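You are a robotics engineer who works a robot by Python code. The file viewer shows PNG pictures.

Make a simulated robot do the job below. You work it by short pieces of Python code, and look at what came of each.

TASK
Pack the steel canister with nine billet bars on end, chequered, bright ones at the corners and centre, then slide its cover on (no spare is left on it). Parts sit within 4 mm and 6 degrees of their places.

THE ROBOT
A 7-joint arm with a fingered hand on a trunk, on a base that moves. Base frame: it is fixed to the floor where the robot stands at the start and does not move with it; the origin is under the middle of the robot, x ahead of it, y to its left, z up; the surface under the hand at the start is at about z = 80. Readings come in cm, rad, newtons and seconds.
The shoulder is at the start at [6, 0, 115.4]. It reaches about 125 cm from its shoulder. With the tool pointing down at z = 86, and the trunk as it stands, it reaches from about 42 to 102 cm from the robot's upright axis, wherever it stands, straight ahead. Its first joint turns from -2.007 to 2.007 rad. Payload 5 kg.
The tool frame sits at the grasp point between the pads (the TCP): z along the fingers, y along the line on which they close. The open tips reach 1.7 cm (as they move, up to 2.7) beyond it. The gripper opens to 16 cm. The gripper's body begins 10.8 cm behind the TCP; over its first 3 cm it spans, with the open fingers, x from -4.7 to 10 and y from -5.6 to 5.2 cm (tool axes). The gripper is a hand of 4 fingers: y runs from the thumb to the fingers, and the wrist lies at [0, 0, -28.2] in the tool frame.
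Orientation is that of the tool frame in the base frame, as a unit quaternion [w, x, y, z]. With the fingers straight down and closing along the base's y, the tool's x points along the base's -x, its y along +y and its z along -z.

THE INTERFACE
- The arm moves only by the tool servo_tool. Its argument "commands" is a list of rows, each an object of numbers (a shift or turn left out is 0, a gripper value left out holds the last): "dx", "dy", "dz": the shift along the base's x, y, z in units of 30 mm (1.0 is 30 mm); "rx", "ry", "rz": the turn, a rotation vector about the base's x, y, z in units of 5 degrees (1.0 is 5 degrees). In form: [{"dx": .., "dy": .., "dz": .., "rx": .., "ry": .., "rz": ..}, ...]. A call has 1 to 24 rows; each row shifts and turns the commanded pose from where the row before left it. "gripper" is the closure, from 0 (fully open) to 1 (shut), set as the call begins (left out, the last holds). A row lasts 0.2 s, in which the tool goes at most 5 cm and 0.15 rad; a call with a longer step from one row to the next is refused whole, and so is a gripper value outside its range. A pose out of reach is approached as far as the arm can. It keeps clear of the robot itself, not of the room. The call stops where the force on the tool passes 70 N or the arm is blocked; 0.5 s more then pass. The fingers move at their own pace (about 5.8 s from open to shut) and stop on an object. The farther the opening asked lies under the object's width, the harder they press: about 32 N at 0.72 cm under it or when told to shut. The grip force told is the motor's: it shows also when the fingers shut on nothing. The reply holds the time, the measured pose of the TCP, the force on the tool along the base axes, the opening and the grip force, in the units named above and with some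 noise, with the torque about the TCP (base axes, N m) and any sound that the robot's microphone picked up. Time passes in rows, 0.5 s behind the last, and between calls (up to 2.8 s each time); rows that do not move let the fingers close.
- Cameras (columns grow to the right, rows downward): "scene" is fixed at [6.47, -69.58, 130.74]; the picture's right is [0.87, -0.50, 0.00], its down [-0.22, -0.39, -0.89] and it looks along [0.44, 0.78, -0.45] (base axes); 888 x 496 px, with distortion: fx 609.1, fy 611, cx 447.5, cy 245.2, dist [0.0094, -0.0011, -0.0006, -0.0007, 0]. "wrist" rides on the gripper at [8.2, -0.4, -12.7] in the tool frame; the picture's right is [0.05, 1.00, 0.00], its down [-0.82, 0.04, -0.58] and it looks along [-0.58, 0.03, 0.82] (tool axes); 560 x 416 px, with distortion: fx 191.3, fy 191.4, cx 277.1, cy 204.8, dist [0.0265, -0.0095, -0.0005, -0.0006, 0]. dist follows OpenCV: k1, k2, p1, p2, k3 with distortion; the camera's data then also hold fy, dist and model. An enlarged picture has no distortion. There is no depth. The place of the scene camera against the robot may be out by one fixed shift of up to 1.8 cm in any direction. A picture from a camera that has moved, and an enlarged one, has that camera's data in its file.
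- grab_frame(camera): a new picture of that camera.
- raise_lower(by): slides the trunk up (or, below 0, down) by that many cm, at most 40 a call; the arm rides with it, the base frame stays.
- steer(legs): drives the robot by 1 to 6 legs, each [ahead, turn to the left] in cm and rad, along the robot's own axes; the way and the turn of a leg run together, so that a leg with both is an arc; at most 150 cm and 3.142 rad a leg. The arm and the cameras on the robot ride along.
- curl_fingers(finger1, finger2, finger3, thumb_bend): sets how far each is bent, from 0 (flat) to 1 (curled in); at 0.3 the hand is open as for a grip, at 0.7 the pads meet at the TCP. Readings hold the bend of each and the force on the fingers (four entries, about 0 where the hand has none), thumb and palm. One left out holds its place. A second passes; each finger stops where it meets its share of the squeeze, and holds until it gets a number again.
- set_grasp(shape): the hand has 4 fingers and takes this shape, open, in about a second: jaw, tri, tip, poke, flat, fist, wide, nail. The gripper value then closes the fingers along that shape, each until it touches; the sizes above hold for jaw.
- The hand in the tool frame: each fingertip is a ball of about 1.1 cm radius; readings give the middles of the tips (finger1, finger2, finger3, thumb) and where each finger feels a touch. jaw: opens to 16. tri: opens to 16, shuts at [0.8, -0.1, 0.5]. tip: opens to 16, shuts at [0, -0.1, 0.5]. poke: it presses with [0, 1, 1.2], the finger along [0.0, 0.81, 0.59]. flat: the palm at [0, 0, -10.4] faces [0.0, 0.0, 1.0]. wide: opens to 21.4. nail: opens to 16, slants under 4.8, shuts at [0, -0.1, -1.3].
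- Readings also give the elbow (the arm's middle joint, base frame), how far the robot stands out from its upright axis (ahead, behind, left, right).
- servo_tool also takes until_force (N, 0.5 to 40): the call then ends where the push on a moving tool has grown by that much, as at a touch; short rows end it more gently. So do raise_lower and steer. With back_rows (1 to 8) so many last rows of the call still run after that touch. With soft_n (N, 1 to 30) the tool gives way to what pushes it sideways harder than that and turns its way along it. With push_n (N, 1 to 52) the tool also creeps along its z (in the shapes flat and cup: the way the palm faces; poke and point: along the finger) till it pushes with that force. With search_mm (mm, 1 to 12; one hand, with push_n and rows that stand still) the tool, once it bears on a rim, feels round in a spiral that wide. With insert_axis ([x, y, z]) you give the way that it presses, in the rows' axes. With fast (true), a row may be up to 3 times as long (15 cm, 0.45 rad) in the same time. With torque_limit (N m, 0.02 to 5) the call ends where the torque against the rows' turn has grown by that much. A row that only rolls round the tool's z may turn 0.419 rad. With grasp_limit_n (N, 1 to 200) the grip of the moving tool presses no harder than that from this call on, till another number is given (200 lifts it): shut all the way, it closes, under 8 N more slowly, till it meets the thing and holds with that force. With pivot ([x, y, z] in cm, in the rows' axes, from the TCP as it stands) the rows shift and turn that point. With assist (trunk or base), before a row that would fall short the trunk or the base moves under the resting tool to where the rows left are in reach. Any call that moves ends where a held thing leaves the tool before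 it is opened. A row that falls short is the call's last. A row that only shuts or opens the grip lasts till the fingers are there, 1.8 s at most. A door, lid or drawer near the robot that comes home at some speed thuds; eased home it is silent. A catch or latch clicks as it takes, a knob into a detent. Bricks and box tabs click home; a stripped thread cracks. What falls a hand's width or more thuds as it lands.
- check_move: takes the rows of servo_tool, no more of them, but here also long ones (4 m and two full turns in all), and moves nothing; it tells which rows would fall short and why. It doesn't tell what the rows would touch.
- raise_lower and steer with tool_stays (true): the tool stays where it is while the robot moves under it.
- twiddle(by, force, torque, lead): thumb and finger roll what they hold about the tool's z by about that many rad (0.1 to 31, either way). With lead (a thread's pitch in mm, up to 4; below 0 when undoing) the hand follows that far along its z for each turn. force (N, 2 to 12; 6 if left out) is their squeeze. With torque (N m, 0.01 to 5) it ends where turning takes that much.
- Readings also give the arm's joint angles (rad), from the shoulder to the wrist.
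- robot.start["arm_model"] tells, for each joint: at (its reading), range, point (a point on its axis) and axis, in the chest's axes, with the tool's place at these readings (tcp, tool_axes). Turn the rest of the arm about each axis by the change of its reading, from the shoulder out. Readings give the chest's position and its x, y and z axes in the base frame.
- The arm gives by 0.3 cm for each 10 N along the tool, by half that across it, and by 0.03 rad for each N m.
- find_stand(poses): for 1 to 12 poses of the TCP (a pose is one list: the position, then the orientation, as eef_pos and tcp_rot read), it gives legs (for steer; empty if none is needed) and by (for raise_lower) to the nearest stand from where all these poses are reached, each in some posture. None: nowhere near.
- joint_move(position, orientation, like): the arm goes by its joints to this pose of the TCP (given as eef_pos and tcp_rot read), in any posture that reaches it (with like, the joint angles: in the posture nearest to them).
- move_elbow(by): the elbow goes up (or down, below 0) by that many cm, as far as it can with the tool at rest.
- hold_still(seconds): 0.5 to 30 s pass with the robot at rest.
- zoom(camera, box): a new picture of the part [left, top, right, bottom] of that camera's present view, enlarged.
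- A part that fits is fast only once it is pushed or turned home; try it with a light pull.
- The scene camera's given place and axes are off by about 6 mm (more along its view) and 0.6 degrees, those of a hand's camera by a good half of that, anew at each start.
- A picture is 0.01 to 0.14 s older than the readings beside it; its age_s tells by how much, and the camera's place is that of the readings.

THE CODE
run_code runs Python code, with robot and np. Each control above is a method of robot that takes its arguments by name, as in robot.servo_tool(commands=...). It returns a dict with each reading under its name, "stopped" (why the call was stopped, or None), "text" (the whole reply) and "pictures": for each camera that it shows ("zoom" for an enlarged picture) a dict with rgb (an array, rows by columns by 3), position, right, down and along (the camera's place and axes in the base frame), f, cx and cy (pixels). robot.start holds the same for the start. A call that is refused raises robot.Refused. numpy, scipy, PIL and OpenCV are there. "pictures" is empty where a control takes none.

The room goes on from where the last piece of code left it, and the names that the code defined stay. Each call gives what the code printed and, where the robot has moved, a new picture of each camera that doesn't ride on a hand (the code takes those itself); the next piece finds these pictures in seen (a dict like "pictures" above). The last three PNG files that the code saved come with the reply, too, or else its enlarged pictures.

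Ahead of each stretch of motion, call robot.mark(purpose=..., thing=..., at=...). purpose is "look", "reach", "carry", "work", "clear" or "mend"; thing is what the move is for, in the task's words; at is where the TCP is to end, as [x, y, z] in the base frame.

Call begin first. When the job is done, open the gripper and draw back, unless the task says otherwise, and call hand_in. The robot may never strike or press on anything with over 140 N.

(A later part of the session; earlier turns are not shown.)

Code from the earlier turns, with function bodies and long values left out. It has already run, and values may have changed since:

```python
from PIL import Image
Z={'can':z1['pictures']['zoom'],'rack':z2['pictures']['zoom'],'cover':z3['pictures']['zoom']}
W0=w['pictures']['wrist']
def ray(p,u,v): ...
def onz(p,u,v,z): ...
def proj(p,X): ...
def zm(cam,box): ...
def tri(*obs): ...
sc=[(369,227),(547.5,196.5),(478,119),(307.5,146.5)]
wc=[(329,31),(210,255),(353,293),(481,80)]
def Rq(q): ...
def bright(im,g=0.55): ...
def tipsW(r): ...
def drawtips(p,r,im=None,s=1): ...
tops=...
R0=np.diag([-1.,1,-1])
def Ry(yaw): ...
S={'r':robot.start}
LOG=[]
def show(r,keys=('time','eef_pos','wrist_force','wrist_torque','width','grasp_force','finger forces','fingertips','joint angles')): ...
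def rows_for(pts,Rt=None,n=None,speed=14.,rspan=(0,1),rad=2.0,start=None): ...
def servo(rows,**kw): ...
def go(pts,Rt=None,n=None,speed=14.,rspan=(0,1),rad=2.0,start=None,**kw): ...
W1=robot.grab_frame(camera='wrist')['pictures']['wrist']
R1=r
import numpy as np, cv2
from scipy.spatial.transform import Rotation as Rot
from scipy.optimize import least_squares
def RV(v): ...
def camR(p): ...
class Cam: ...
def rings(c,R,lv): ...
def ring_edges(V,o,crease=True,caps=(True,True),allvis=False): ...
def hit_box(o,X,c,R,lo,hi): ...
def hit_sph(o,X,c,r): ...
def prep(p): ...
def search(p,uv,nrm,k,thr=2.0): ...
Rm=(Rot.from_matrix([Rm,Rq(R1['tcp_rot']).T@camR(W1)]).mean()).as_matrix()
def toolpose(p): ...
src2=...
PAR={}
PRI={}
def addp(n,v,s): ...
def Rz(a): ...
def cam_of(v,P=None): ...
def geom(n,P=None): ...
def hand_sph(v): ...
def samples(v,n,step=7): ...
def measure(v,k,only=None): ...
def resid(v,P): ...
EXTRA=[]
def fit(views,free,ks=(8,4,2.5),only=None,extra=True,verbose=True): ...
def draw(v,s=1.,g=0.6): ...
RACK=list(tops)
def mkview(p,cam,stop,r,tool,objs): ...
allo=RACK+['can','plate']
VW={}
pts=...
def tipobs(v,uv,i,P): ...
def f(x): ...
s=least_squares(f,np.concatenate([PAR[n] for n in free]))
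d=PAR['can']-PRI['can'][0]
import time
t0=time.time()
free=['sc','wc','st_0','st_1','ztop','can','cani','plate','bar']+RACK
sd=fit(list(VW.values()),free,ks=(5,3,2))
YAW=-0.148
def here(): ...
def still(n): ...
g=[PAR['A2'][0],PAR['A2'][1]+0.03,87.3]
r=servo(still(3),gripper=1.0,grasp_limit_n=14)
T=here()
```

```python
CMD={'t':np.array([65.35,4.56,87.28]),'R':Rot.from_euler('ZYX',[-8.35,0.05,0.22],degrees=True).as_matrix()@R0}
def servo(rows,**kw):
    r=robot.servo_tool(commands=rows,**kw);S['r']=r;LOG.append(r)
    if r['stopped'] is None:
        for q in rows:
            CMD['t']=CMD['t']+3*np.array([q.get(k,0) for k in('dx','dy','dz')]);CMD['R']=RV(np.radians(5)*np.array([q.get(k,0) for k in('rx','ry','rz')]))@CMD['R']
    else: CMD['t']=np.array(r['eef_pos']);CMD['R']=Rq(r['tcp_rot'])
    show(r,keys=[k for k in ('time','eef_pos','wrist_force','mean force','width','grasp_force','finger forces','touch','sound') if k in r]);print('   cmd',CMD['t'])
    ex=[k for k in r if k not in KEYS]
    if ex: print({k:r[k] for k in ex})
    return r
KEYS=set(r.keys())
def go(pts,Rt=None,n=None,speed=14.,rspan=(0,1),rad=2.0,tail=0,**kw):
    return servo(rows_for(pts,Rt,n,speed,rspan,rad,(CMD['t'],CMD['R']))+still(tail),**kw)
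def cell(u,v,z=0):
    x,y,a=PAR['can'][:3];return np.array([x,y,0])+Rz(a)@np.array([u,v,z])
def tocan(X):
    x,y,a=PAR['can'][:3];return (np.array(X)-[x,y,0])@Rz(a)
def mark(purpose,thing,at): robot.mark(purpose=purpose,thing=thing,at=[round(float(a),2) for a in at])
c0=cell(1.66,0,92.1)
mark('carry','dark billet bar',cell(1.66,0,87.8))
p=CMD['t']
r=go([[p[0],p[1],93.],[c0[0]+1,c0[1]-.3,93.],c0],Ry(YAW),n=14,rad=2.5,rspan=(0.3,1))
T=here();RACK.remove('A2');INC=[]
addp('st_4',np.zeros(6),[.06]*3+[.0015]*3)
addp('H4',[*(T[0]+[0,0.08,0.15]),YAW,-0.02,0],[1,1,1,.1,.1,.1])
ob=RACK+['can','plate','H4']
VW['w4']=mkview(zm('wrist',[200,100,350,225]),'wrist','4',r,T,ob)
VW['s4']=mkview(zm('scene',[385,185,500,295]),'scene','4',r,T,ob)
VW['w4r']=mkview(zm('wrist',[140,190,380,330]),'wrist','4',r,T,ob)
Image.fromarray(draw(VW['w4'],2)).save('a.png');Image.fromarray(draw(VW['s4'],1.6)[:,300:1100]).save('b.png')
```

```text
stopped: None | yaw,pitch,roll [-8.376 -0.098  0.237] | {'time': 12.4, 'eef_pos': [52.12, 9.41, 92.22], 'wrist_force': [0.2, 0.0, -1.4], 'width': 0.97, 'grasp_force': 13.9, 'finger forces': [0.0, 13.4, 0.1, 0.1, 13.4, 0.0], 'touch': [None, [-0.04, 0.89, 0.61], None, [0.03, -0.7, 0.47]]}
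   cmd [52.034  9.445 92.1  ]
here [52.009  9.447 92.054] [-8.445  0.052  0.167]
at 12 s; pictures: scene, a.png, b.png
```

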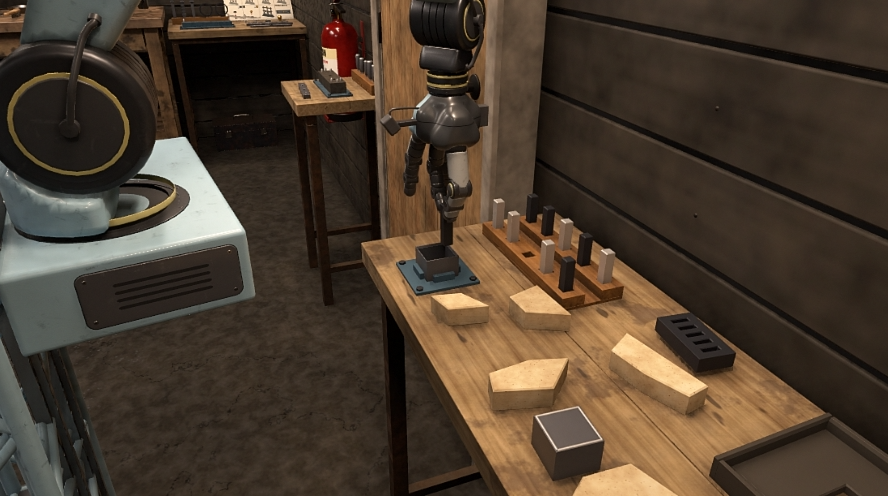

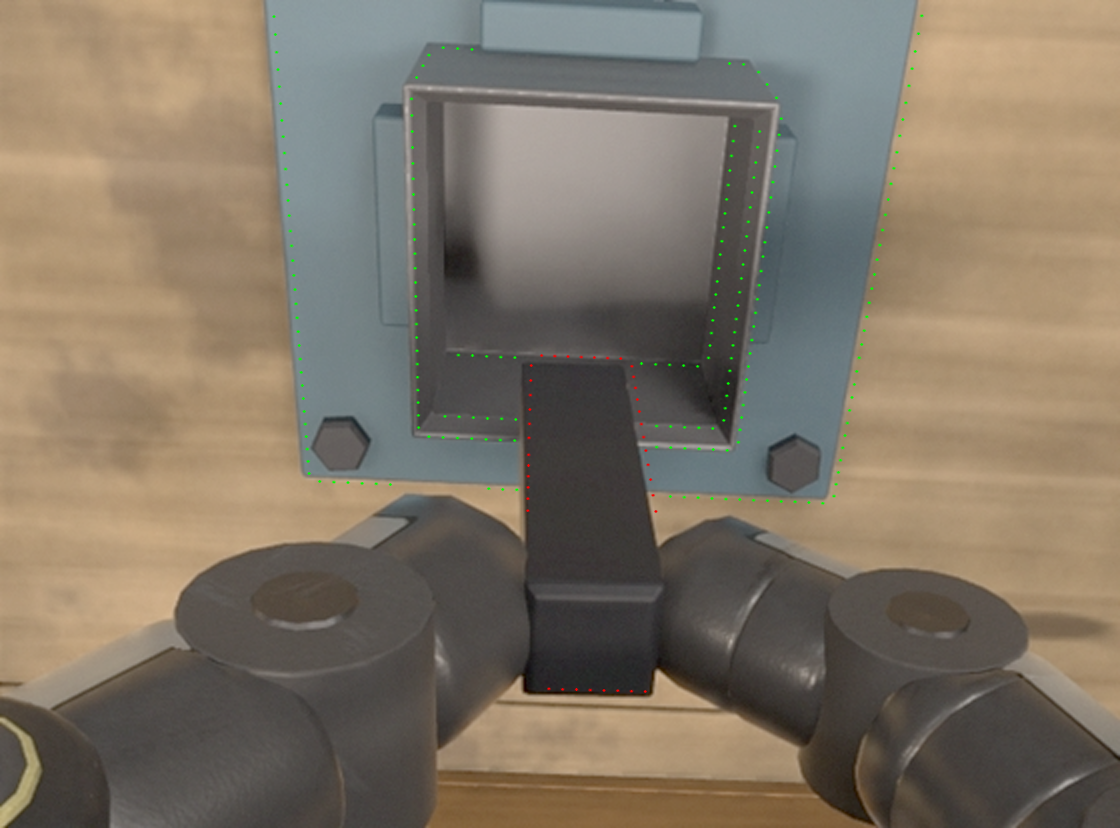

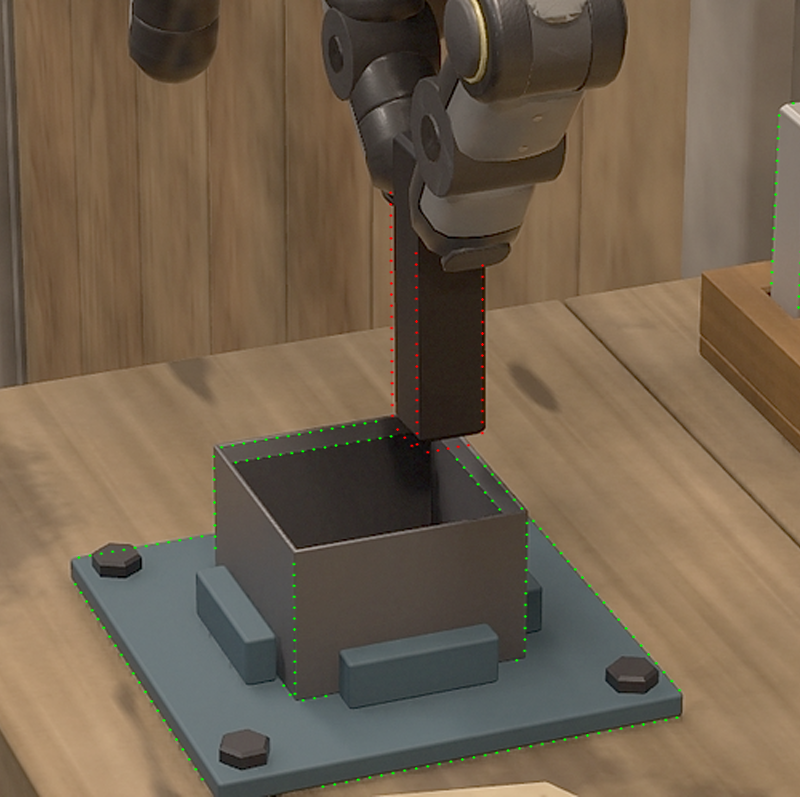

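```python
s=src2
s=s[s.index('def samples'):s.index('def measure')]
s=s.replace("ol[:2]@nn<hi[0]-3","ol[:2]@nn<hi[0]-1.5")
s=s.replace("    else: E=ring_edges(V,o)\n","    else: E=ring_edges(V,o)\n    held=n[0]=='H' and v['cam']=='wrist'\n")
s=s.replace("for cc,rr in sph: ok&=~hit_sph(o,X,cc,rr)","for cc,rr in sph: ok&=~hit_sph(o,X,cc,rr-(0.3 if held else 0))")
exec(s);SAMP=s
for k in '0123': PRI['st_'+k]=(np.zeros(6),np.array([.06]*3+[.0015]*3))
PAR['bar'][2]=7.0
sd=fit([VW['w4'],VW['s4'],VW['w4r']],['st_4','H4'],ks=(8,4),extra=False)
sd=fit([VW['w2']],['st_2'],ks=(8,4),extra=False)
EXTRA.append(lambda P: tipobs(VW['s2'],(511/1.4,347/1.4),1,P)/np.array([3,4]))
BA=['can','r1','r2','wcan','wrack','wrack2','w1a','w1b','w1c','w1p','w2','w4','s4','w4r']
free=['sc','wc','st_0','st_1','st_2','st_4','ztop','can','cani','plate','bar','H4','A2']+RACK
sd=fit([VW[k] for k in BA],free,ks=(3,2))
for n in free: print(n,PAR[n],sd[n])
def barinfo(n):
    c,R,lo,hi=geom(n)[1];top=tocan(c);bot=tocan(c+R@[0,0,lo[2]])
    print(n,'top',top,'bottom',bot,'yaw',round(np.degrees(PAR[n][3]-PAR['can'][2]),2));return top,bot
barinfo('H4')
Image.fromarray(draw(VW['w4'],2)).save('a.png');Image.fromarray(draw(VW['s4'],1.6)[:,300:1100]).save('b.png')
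```

```text
views [(298, 0.47), (391, 0.25), (132, 0.26)]
views [(107, 0.61)]
views [(264, 0.21), (675, 0.23), (517, 0.22), (269, 0.19), (172, 0.19), (91, 0.04), (130, 0.24), (157, 0.27), (115, 0.24), (79, 0.36), (103, 0.34), (282, 0.35), (368, 0.22), (128, 0.25)]
sc [ 1.039  0.936 -0.26  -0.006 -0.007  0.003] [0.225 0.215 0.122 0.001 0.001 0.002]
wc [-0.282 -0.069  0.103 -0.001  0.004 -0.   ] [0.07  0.078 0.074 0.001 0.001 0.002]
st_0 [ 0.028 -0.038  0.016 -0.001 -0.001 -0.   ] [0.048 0.05  0.046 0.001 0.001 0.001]
st_1 [-0.014  0.028  0.     0.001  0.001  0.   ] [0.037 0.038 0.034 0.001 0.001 0.001]
st_2 [-0.001 -0.042 -0.033 -0.    -0.    -0.001] [0.038 0.038 0.039 0.001 0.001 0.001]
st_4 [ 0.008  0.049  0.011  0.    -0.     0.001] [0.043 0.045 0.037 0.001 0.001 0.001]
ztop [87.459] [0.069]
can [50.377  9.659 -0.146  2.773 84.087 80.421] [0.067 0.071 0.003 0.007 0.07  0.074]
cani [ 2.496 83.825 80.836] [0.008 0.07  0.075]
plate [50.425  9.685 -0.144  5.522 80.323 79.823] [0.067 0.071 0.002 0.013 0.074 0.073]
bar [0.789 0.11  7.086] [0.002 0.023 0.067]
H4 [52.077  9.542 92.333 -0.137 -0.028  0.006] [0.072 0.069 0.082 0.008 0.003 0.006]
A2 [65.34   4.429 -0.    -0.146 -0.001 -0.   ] [0.058 0.061 0.012 0.005 0.002 0.002]
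A0 [63.614 -7.497  0.002 -0.139 -0.001  0.001] [0.065 0.068 0.012 0.005 0.002 0.002]
A1 [64.481 -1.534 -0.008 -0.138 -0.    -0.   ] [0.06  0.063 0.011 0.005 0.002 0.002]
A3 [66.211 10.406 -0.004 -0.131 -0.    -0.   ] [0.061 0.062 0.013 0.005 0.002 0.002]
A4 [67.068 16.363 -0.003 -0.13   0.     0.   ] [0.066 0.067 0.014 0.005 0.002 0.002]
B0 [70.57  -8.502  0.005 -0.127 -0.     0.   ] [0.068 0.07  0.014 0.006 0.002 0.002]
B1 [71.444 -2.526 -0.003 -0.146 -0.    -0.   ] [0.065 0.068 0.015 0.006 0.002 0.002]
B2 [72.297  3.425  0.003 -0.136  0.     0.   ] [0.061 0.064 0.013 0.006 0.002 0.002]
B3 [73.153  9.382  0.004 -0.145 -0.    -0.   ] [0.064 0.065 0.014 0.007 0.002 0.002]
B4 [74.013 15.345  0.003 -0.14   0.    -0.   ] [0.071 0.072 0.015 0.008 0.002 0.002]
H4 top [ 1.699  0.13  92.333] bottom [ 1.689 -0.072 85.25 ] yaw 0.5
at 12 s; pictures: a.png, b.png
```

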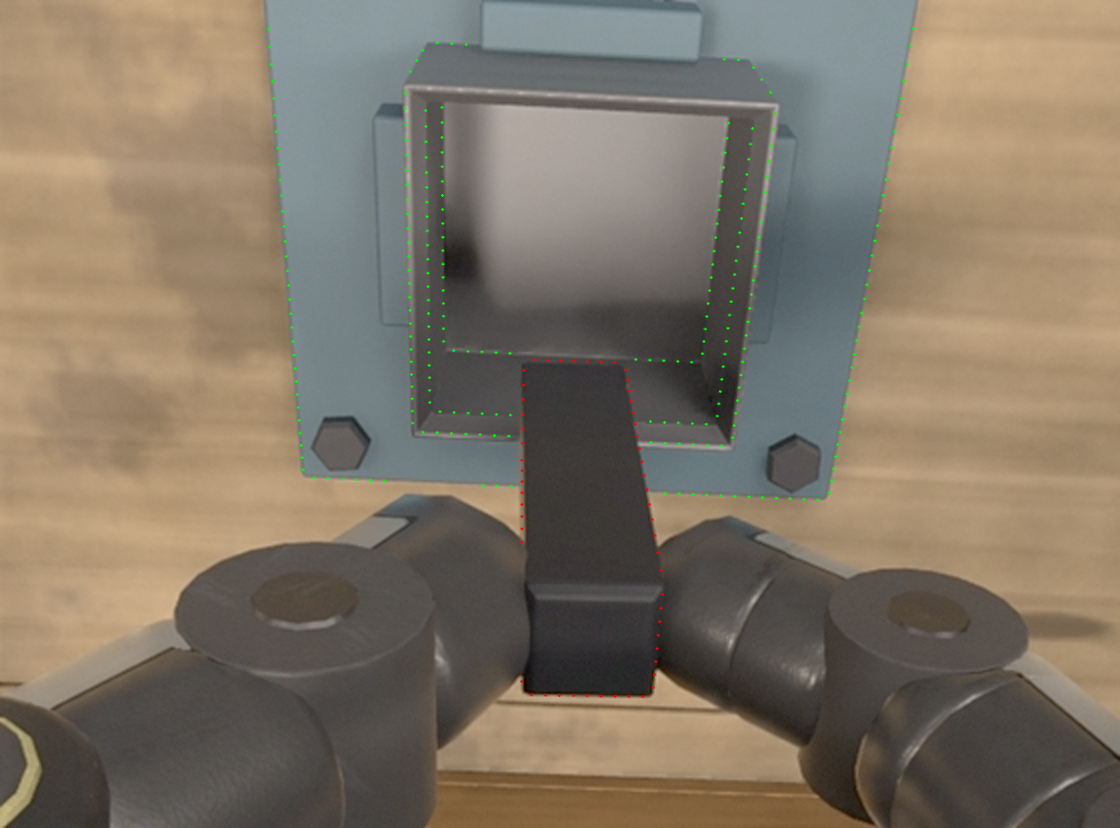

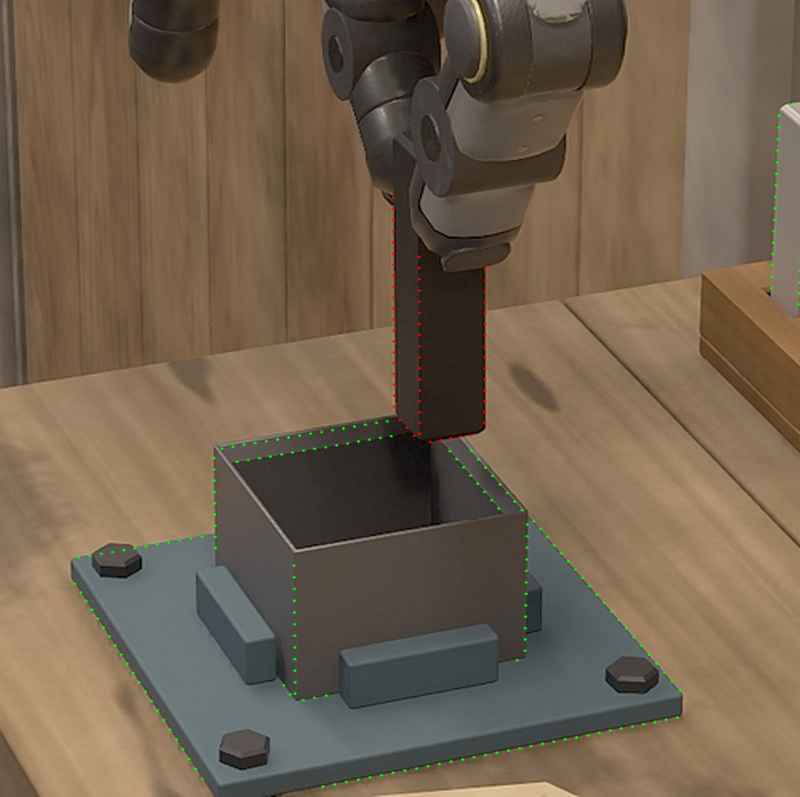

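```python
def tool_for(n,u,v,zb,gain=1.):
    c,R,lo,hi=geom(n)[1];b=c+R@[0,0,lo[2]]
    a=PAR['can'][2];a+=np.round((PAR[n][3]-a)/(np.pi/2))*np.pi/2
    dR=RV(gain*Rot.from_matrix(Rz(a)@R.T).as_rotvec())
    return cell(u,v,zb)+dR@(CMD['t']-b),dR@CMD['R']
NS=[4]
def look_can(held=True,init=None,ks=(8,4,2),freeC=(),pics=True,freecan=False):
    NS[0]+=1;k=str(NS[0]);r=S['r'];T=here()
    addp('st_'+k,np.zeros(6),[.07]*3+[.0015]*3)
    ob=RACK+INC+['can','plate'];fr=['st_'+k]+list(freeC)
    if held:
        tb,Rb=S['inhand'] if init is None else init
        c=T[0]+T[1]@tb;R=T[1]@Rb;z=R[:,2];yaw=np.arctan2(R[1,0],R[0,0])
        addp('H'+k,[*c,yaw,-z[1],z[0]],[.3,.3,.3,.03,.1,.1]);ob=ob+['H'+k];fr.append('H'+k)
    dz=T[0][2]-87.5
    a=VW['w'+k]=mkview(zm('wrist',[195,int(115-3*dz),355,225]),'wrist',k,r,T,ob)
    b=VW['s'+k]=mkview(zm('scene',[385,int(208-2*dz),500,292]),'scene',k,r,T,ob)
    fit([a],['st_'+k],ks=(8,4),only=['can','plate'],extra=False,verbose=False)
    sd=fit([a,b],fr,ks=ks,extra=False)
    print('st',PAR['st_'+k])
    if held:
        barinfo('H'+k);c,R,_,_=geom('H'+k)[1];t=T[0]+PAR['st_'+k][:3];S['inhand']=(T[1].T@(c-t),T[1].T@R);print('inhand',S['inhand'][0],S['inhand'][1][:,2])
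    for n in freeC: barinfo(n)
    if pics:
        A=draw(a,1.8);B=draw(b,A.shape[0]/498)[:A.shape[0],330:1000]
        Image.fromarray(np.hstack([A[:B.shape[0],80:-80],B])).save('can%s.png'%k)
    return 'H'+k
c,R,_,_=geom('H4')[1];S['inhand']=(T[1].T@(c-T[0]-PAR['st_4'][:3]),T[1].T@R)
t,Rt=tool_for('H4',1.67,0,81.1)
print(t)
r=go([[t[0],t[1],CMD['t'][2]-0.9],t],Rt,n=10,rad=.5,rspan=(0,.4),until_force=4)
h=look_can()
```

```text
[51.987  9.327 87.95 ]
stopped: None | yaw,pitch,roll [-9.181 -0.452  1.53 ] | {'time': 14.8, 'eef_pos': [52.14, 9.22, 87.97], 'wrist_force': [0.3, 0.7, -1.4], 'width': 0.97, 'grasp_force': 14.1, 'finger forces': [0.0, 13.5, 0.0, 0.0, 13.4, 0.0], 'touch': [None, [0.05, 0.91, 0.58], None, [-0.01, -0.64, 0.46]]}
   cmd [51.987  9.327 87.95 ]
here [52.029  9.362 87.93 ] [-9.095 -0.361  1.499]
views [(246, 0.44), (296, 0.25)]
st [-0.003 -0.074 -0.031 -0.001  0.    -0.   ]
H5 top [ 1.751 -0.091 88.171] bottom [ 1.665 -0.14  81.086] yaw -0.18
inhand [-0.067  0.044 -0.27 ] [-0.018  0.033 -0.999]
at 15 s; pictures: scene, can5.png
```

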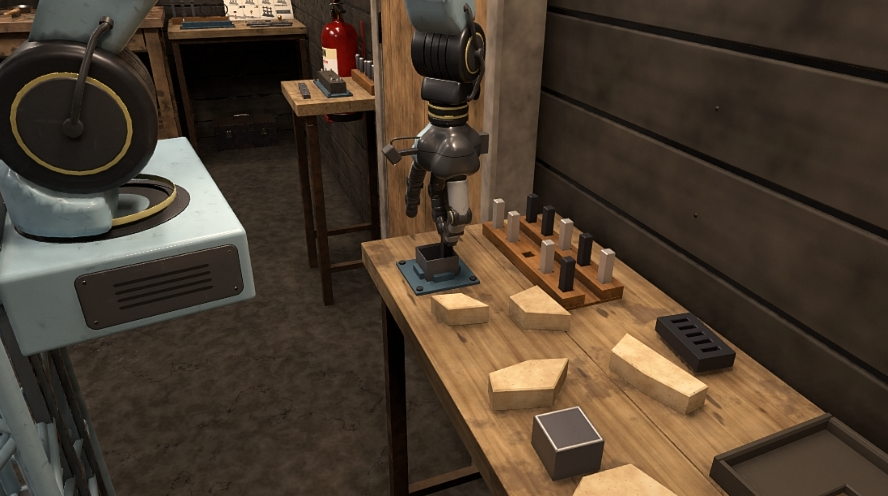

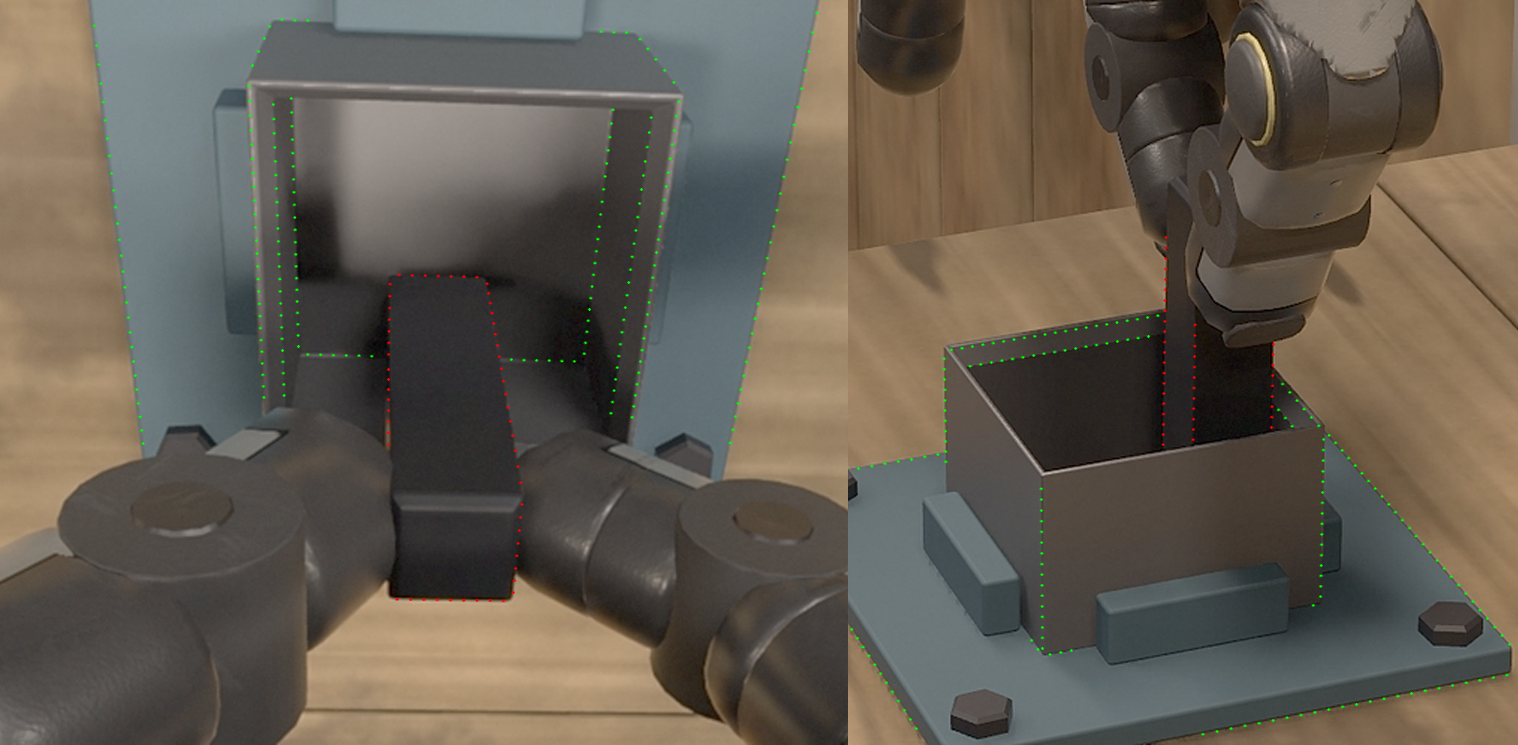

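```python
d=Rz(YAW)@np.array([-0.02,0.13,0]);p=CMD['t']
r=go([p+d+[0,0,-0.08],p+d+[0,0,-0.6]],None,n=8,rad=.03,until_force=2.5)
h=look_can()
```

```text
stopped: stopped in row 7: the force on the tool changed by as much as was asked; the commanded pose now lies on the row's line, as far along as the tool got | yaw,pitch,roll [-9.069 -0.568  1.539] | {'time': 16.7, 'eef_pos': [52.14, 9.35, 87.77], 'wrist_force': [0.0, -0.5, 0.0], 'width': 0.97, 'grasp_force': 13.7, 'finger forces': [0.1, 13.5, 0.0, 0.0, 13.8, 0.0], 'touch': [None, [0.03, 0.87, 0.56], None, [0.06, -0.73, 0.49]]}
   cmd [52.14  9.35 87.77]
{'stopped in row 7': "the force on the tool changed by as much as was asked; the commanded pose now lies on the row's line, as far along as the tool got"}
here [51.988  9.318 87.643] [-9.041 -0.308  1.527]
views [(246, 0.35), (292, 0.25)]
st [ 0.004  0.096 -0.011  0.001 -0.     0.001]
H6 top [ 1.672  0.056 87.934] bottom [ 1.693 -0.012 80.848] yaw -0.06
inhand [-0.04   0.072 -0.299] [-0.002  0.036 -0.999]
at 17 s; pictures: scene, can6.png
```

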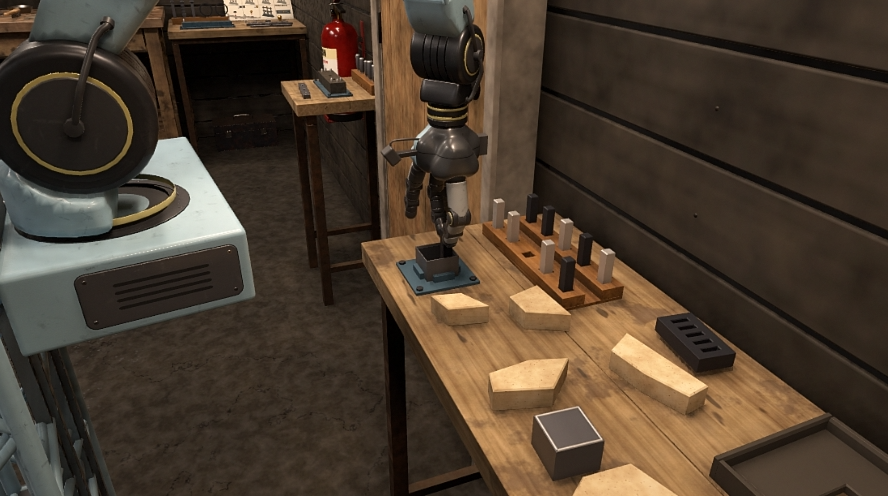

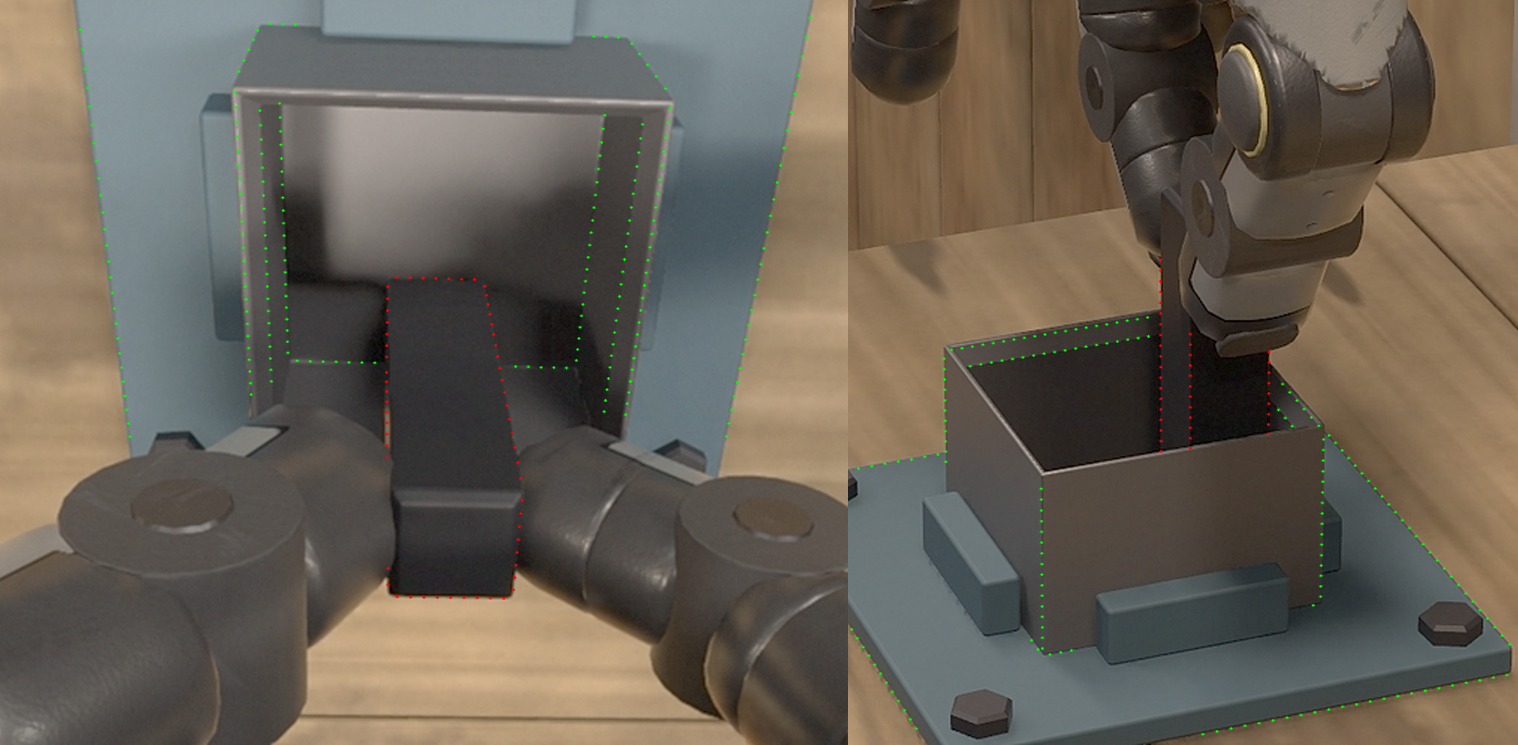

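```python
import re
CMD['t']=np.array([51.987,9.459,87.66]);CMD['R']=Rt.copy()
def servo(rows,**kw):
    r=robot.servo_tool(commands=rows,**kw);S['r']=r;LOG.append(r)
    m=re.search(r'row (\d+)',r['stopped'] or '');k=len(rows) if r['stopped'] is None else (int(m.group(1)) if m else 0)
    for q in rows[:k]:
        d=3*np.array([q.get(a,0) for a in('dx','dy','dz')])
        CMD['t']=CMD['t']+d;CMD['R']=RV(np.radians(5)*np.array([q.get(a,0) for a in('rx','ry','rz')]))@CMD['R']
    if r['stopped'] is not None:
        t,R=toolpose(robot.grab_frame(camera='wrist')['pictures']['wrist'])
        if "row's line" in r['stopped'] and np.linalg.norm(d)>0:
            d=d/np.linalg.norm(d);CMD['t']=CMD['t']+d*((t-CMD['t'])@d)
        else: CMD['t'],CMD['R']=t,R
    show(r,keys=[k for k in ('time','eef_pos','wrist_force','mean force','width','grasp_force','finger forces','touch') if k in r]);print('   cmd',CMD['t'])
    ex=[k for k in r if k not in KEYS and not k.startswith('stopped')]
    if ex: print({k:r[k] for k in ex})
    return r
def look_rack(n):
    NS[0]+=1;k=str(NS[0]);r=S['r'];T=here()
    addp('st_'+k,np.zeros(6),[.07]*3+[.0015]*3)
    a=VW['w'+k]=mkview(zm('wrist',[195,120,355,235]),'wrist',k,r,T,RACK)
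    fit([a],['st_'+k],ks=(8,4,2),extra=False)
    t=T[0]+PAR['st_'+k][:3];c,R,_,_=geom(n)[1]
    S['inhand']=(T[1].T@(c-t),T[1].T@R);print('st',PAR['st_'+k],'bar in tool',S['inhand'][0])
    b=VW['s'+k]=mkview(zm('scene',[385,208,500,292]),'scene',k,r,T,RACK+INC+['can','plate'])
    A=draw(a,1.8);B=draw(b,A.shape[0]/498)[:A.shape[0],330:1000]
    Image.fromarray(np.hstack([A[:B.shape[0],80:-80],B])).save('rack%s.png'%k)
def addC(n,u,v):
    X=cell(u,v);addp(n,[X[0],X[1],0,PAR['can'][2],0,0],[.2,.2,.02,.04,.002,.002]);INC.append(n)
PAR['zin'][0]=87.92
def grasp_pt(n,z,du=0.,dv=-0.06,yaw=YAW):
    return np.array([PAR[n][0],PAR[n][1],z])+Rz(yaw)@np.array([du,dv,0])
p=CMD['t'].copy()
mark('clear','dark billet bar',[p[0],p[1],91.5])
r=servo(still(1),gripper=0.83)
addC('Cf',1.69,-0.01)
if r['width']>2.2:
    g=grasp_pt('A3',87.3,du=0.03)
    mark('reach','bright billet bar',g)
    r=go([[p[0],p[1],92],[g[0],g[1],92],g],Ry(YAW),n=15,rad=2,rspan=(.25,.75))
    look_rack('A3')
```

```text
stopped: None | yaw,pitch,roll [-9.069 -0.568  1.539] | {'time': 18.4, 'eef_pos': [52.15, 9.35, 87.78], 'wrist_force': [-0.3, -1.6, 0.0], 'mean force': [-0.19, 0.02, 0.16], 'width': 2.77, 'grasp_force': 0.1, 'finger forces': [0.0, 0.1, 0.0, 0.1, 0.1, 0.0]}
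   cmd [51.987  9.459 87.66 ]
stopped: None | yaw,pitch,roll [-8.49  -0.449  0.148] | {'time': 21.9, 'eef_pos': [66.4, 10.37, 87.29], 'wrist_force': [-0.6, 0.2, 0.2], 'width': 2.77, 'grasp_force': 0.0, 'finger forces': [0.0, 0.1, 0.0, 0.1, 0.1, 0.1]}
   cmd [66.232 10.342 87.3  ]
here [66.297 10.387 87.143] [-8.476 -0.356  0.112]
views [(96, 0.27)]
st [ 0.002  0.038 -0.014 -0.     0.    -0.   ] bar in tool [ 0.082 -0.031 -0.327]
at 22 s; pictures: scene, rack7.png
```

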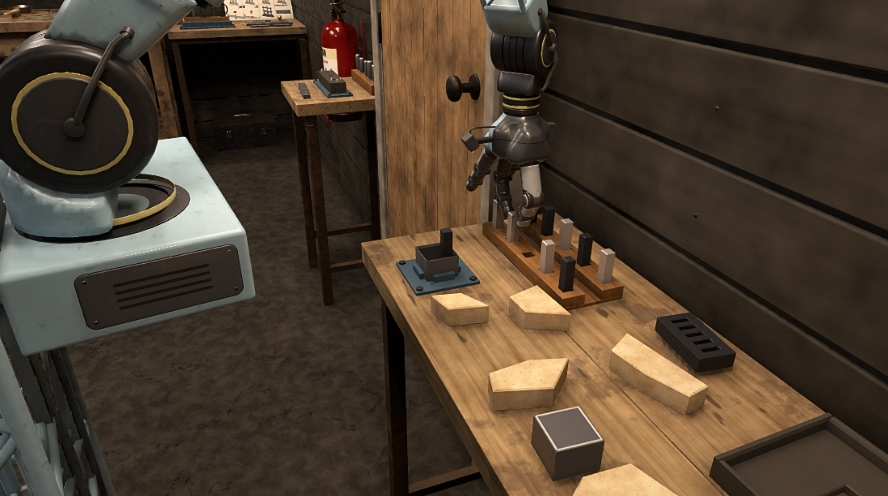

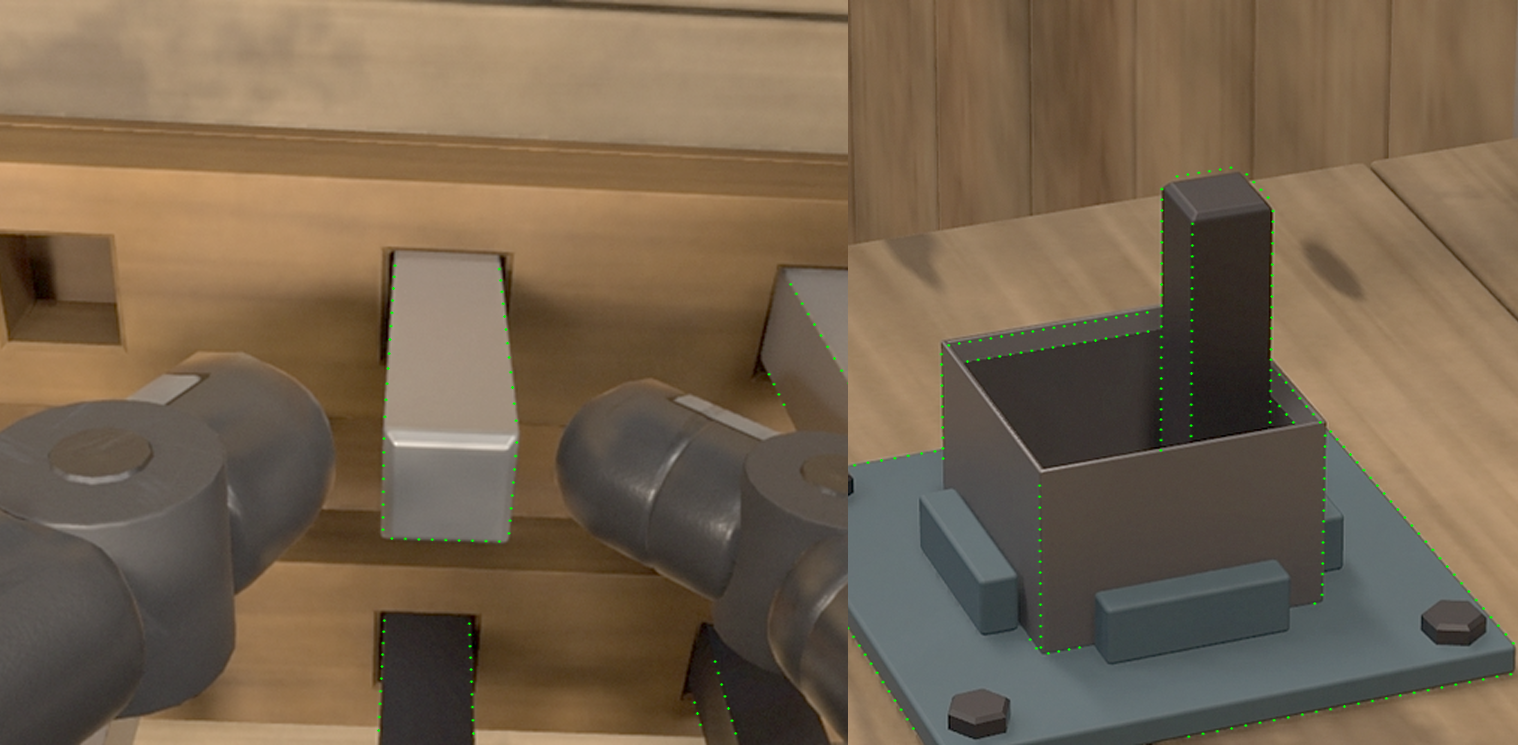

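```python
PAR['bar'][2]=7.0
fit([VW['s7']],['zin','Cf'],ks=(5,2),extra=False);print(PAR['zin']);barinfo('Cf');PAR['zin'][0]=87.83
r=servo(still(1),gripper=1.0,grasp_limit_n=14)
assert r['finger forces'][1]>8 and r['width']>0.7
RACK.remove('A3')
p=CMD['t'].copy();mark('carry','bright billet bar',cell(0,0,87.6))
r=go([[p[0],p[1],96.2],cell(-0.6,0,96.2),cell(-0.45,0,92.)],Ry(YAW),n=17,rad=2.0,rspan=(.3,.8))
h=look_can()
```

```text
views [(329, 0.25)]
[87.838]
Cf top [ 1.673 -0.048 87.838] bottom [ 1.678 -0.05  80.838] yaw -1.02
stopped: None | yaw,pitch,roll [-8.49  -0.449  0.148] | {'time': 23.4, 'eef_pos': [66.39, 10.36, 87.25], 'wrist_force': [0.4, 0.2, 0.2], 'mean force': [-0.06, 0.18, -0.1], 'width': 1.25, 'grasp_force': 14.2, 'finger forces': [0.1, 12.1, 0.0, 0.0, 12.0, 0.0], 'touch': [None, [0.01, 0.77, 0.65], None, [0.02, -0.79, 0.33]]}
   cmd [66.232 10.342 87.3  ]
stopped: None | yaw,pitch,roll [-8.49  -0.017 -0.229] | {'time': 27.4, 'eef_pos': [50.1, 9.76, 92.02], 'wrist_force': [0.8, 0.6, -0.5], 'width': 1.24, 'grasp_force': 14.7, 'finger forces': [0.0, 12.1, 0.1, 0.1, 12.1, 0.0], 'touch': [None, [-0.01, 0.84, 0.62], None, [-0.03, -0.75, 0.51]]}
   cmd [49.932  9.725 92.   ]
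here [50.142  9.813 91.958] [-8.528  0.07  -0.207]
views [(223, 0.39), (309, 0.25)]
st [-0.137 -0.017 -0.009 -0.     0.001  0.   ]
H8 top [-0.466  0.096 92.329] bottom [-0.506 -0.118 85.332] yaw 1.14
inhand [ 0.077  0.013 -0.38 ] [-0.004  0.027 -1.   ]
at 27 s; pictures: scene, can8.png
```

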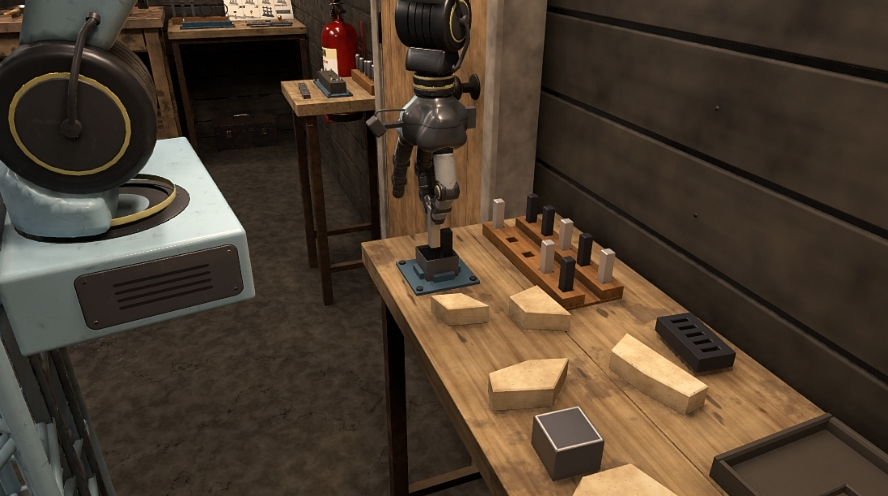

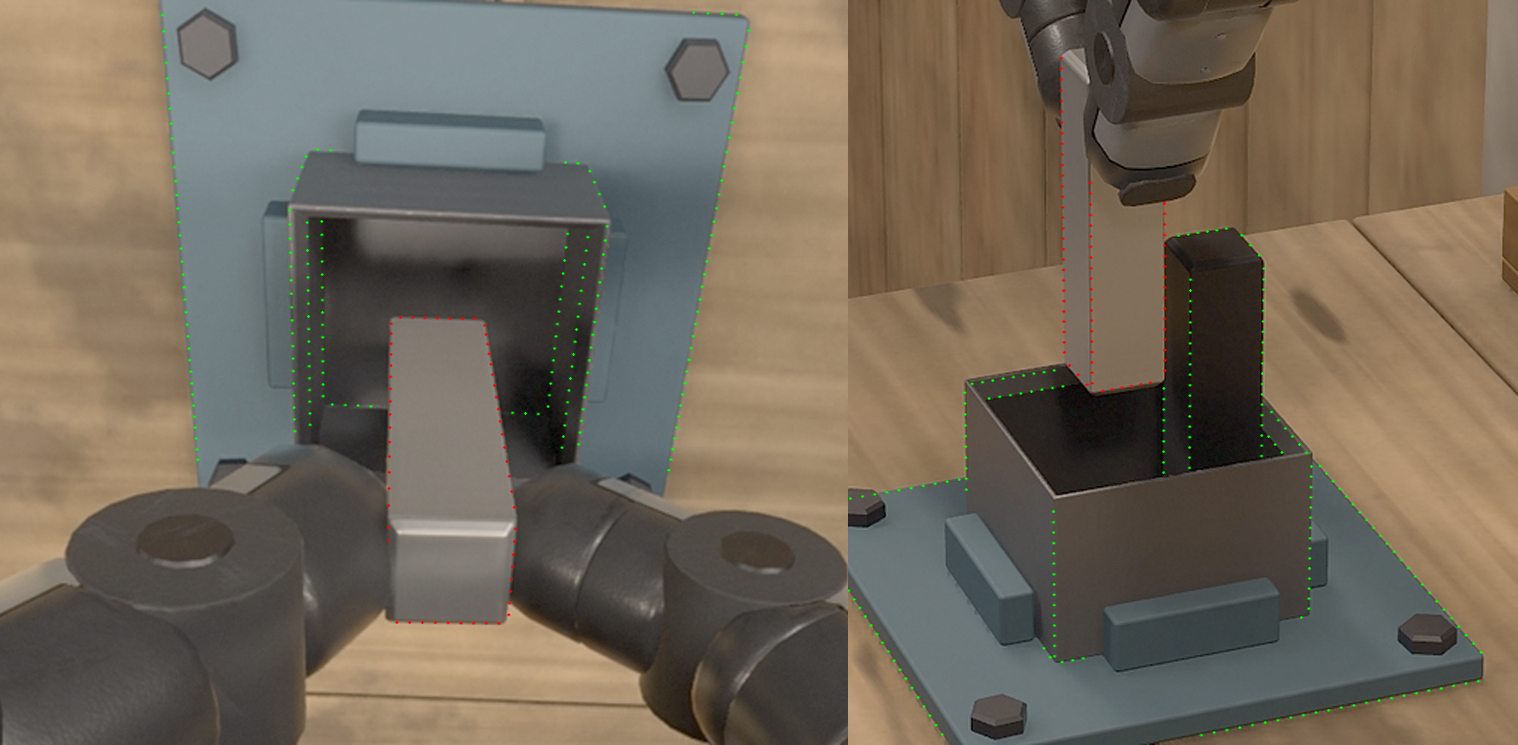

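```python
PAR[h][3]-=np.radians(0.5)
t,Rt=tool_for(h,-0.03,0.08,81.1)
r=go([t+Rz(YAW)@[-0.1,0,3],t],Rt,n=10,rad=1,rspan=(0,.5),until_force=4)
h=look_can()
```

```text
stopped: None | yaw,pitch,roll [-8.956 -0.683  1.548] | {'time': 29.8, 'eef_pos': [50.5, 9.85, 87.91], 'wrist_force': [-1.1, -0.3, -1.1], 'width': 1.24, 'grasp_force': 14.0, 'finger forces': [0.1, 12.1, 0.0, 0.1, 11.9, 0.0], 'touch': [None, [0.01, 0.78, 0.57], None, [0.02, -0.82, 0.37]]}
   cmd [50.363  9.655 87.769]
here [50.418  9.916 87.727] [-9.025 -0.456  1.712]
views [(212, 0.47), (252, 0.25)]
st [-0.1   -0.1   -0.032  0.     0.    -0.   ]
H9 top [-0.162  0.149 88.088] bottom [-0.13   0.151 81.088] yaw -0.63
inhand [ 0.076  0.014 -0.393] [-0.003  0.03  -1.   ]
at 30 s; pictures: scene, can9.png
```

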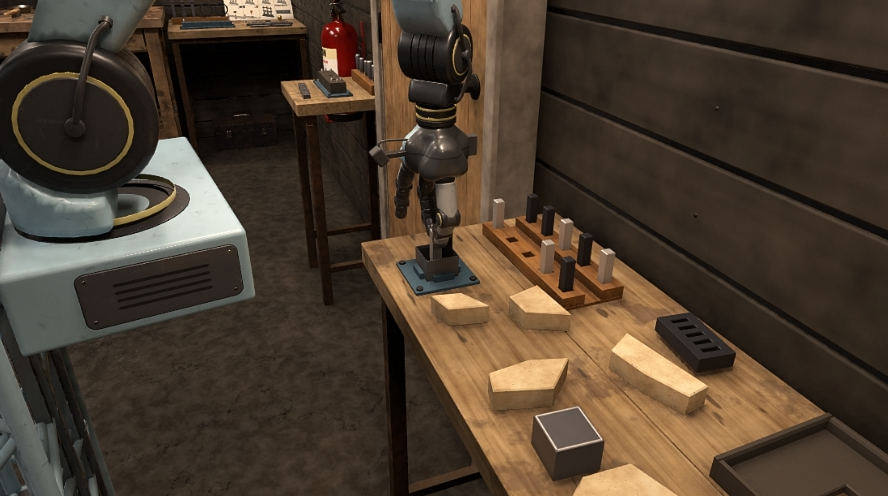

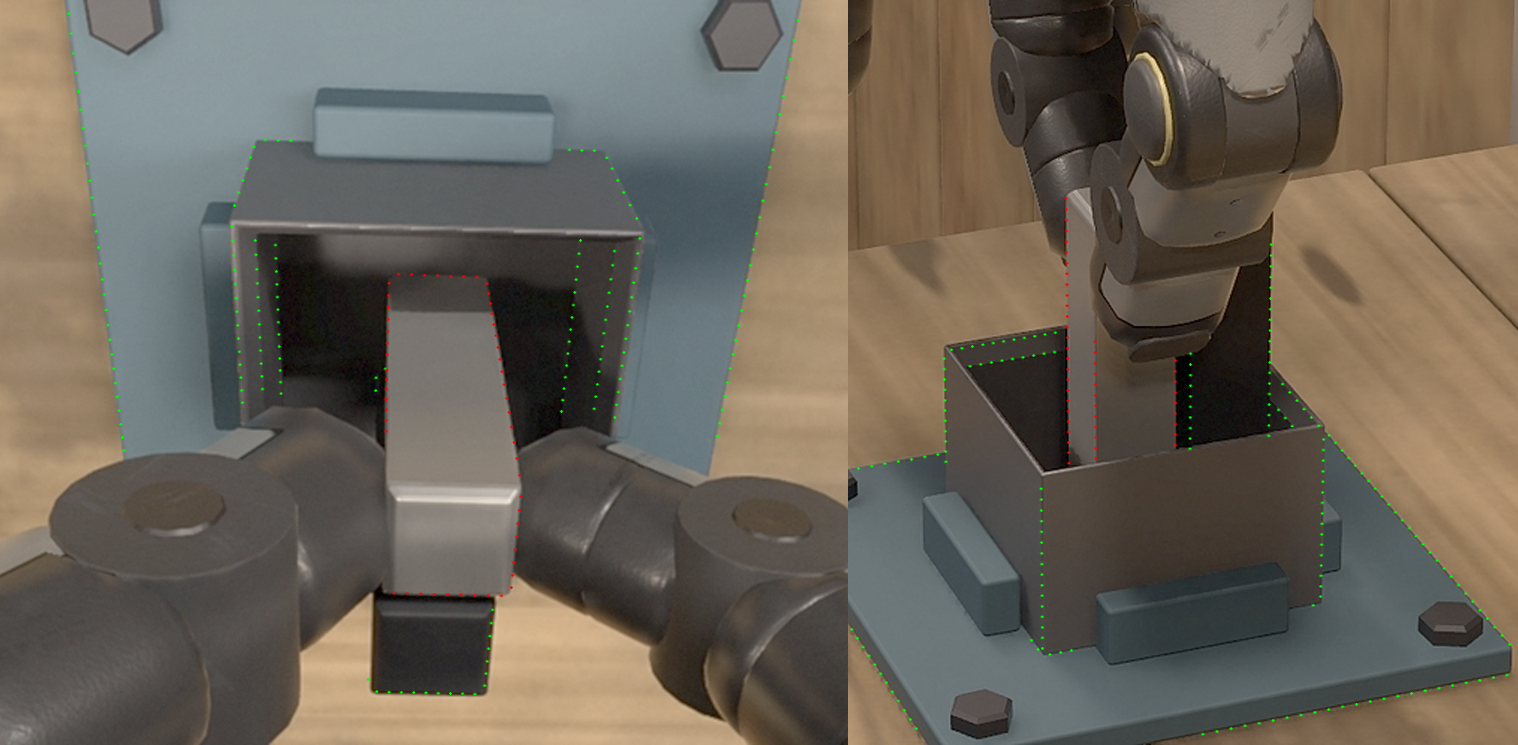

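```python
def setdown(h,u,v,dyaw=0.):
    top,bot=barinfo(h)
    d=Rz(YAW)@np.array([u-bot[0],v-bot[1],0]);p=CMD['t'].copy();dz=bot[2]-80.84
    return go([p+d+[0,0,-dz*.3],p+d+[0,0,-dz-.35]],Rz(np.radians(dyaw))@CMD['R'],n=8,rad=.03,rspan=(0,.4),until_force=2.5)
r=setdown(h,0.02,0.01,0.3)
h=look_can(freeC=['Cf'])
```

```text
H9 top [-0.162  0.149 88.088] bottom [-0.13   0.151 81.088] yaw -0.63
stopped: stopped in row 6: the force on the tool changed by as much as was asked; the commanded pose now lies on the row's line, as far along as the tool got | yaw,pitch,roll [-8.958 -0.789  1.671] | {'time': 31.6, 'eef_pos': [50.54, 9.44, 87.7], 'wrist_force': [-0.2, 0.1, 0.1], 'width': 1.24, 'grasp_force': 14.2, 'finger forces': [0.0, 12.6, 0.0, 0.1, 12.5, 0.0], 'touch': [None, [-0.05, 0.73, 0.58], None, [0.01, -0.78, 0.41]]}
   cmd [50.491  9.494 87.553]
here [50.535  9.541 87.553] [-9.013 -0.503  1.641]
views [(217, 0.32), (239, 0.25)]
st [-0.115  0.08  -0.047  0.001  0.001  0.   ]
H10 top [-0.012 -0.013 87.879] bottom [-0.011 -0.007 80.879] yaw -0.75
inhand [ 0.057  0.03  -0.373] [-0.009  0.028 -1.   ]
Cf top [ 1.711 -0.001 87.845] bottom [ 1.709 -0.001 80.845] yaw -1.07
at 32 s; pictures: scene, can10.png
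```

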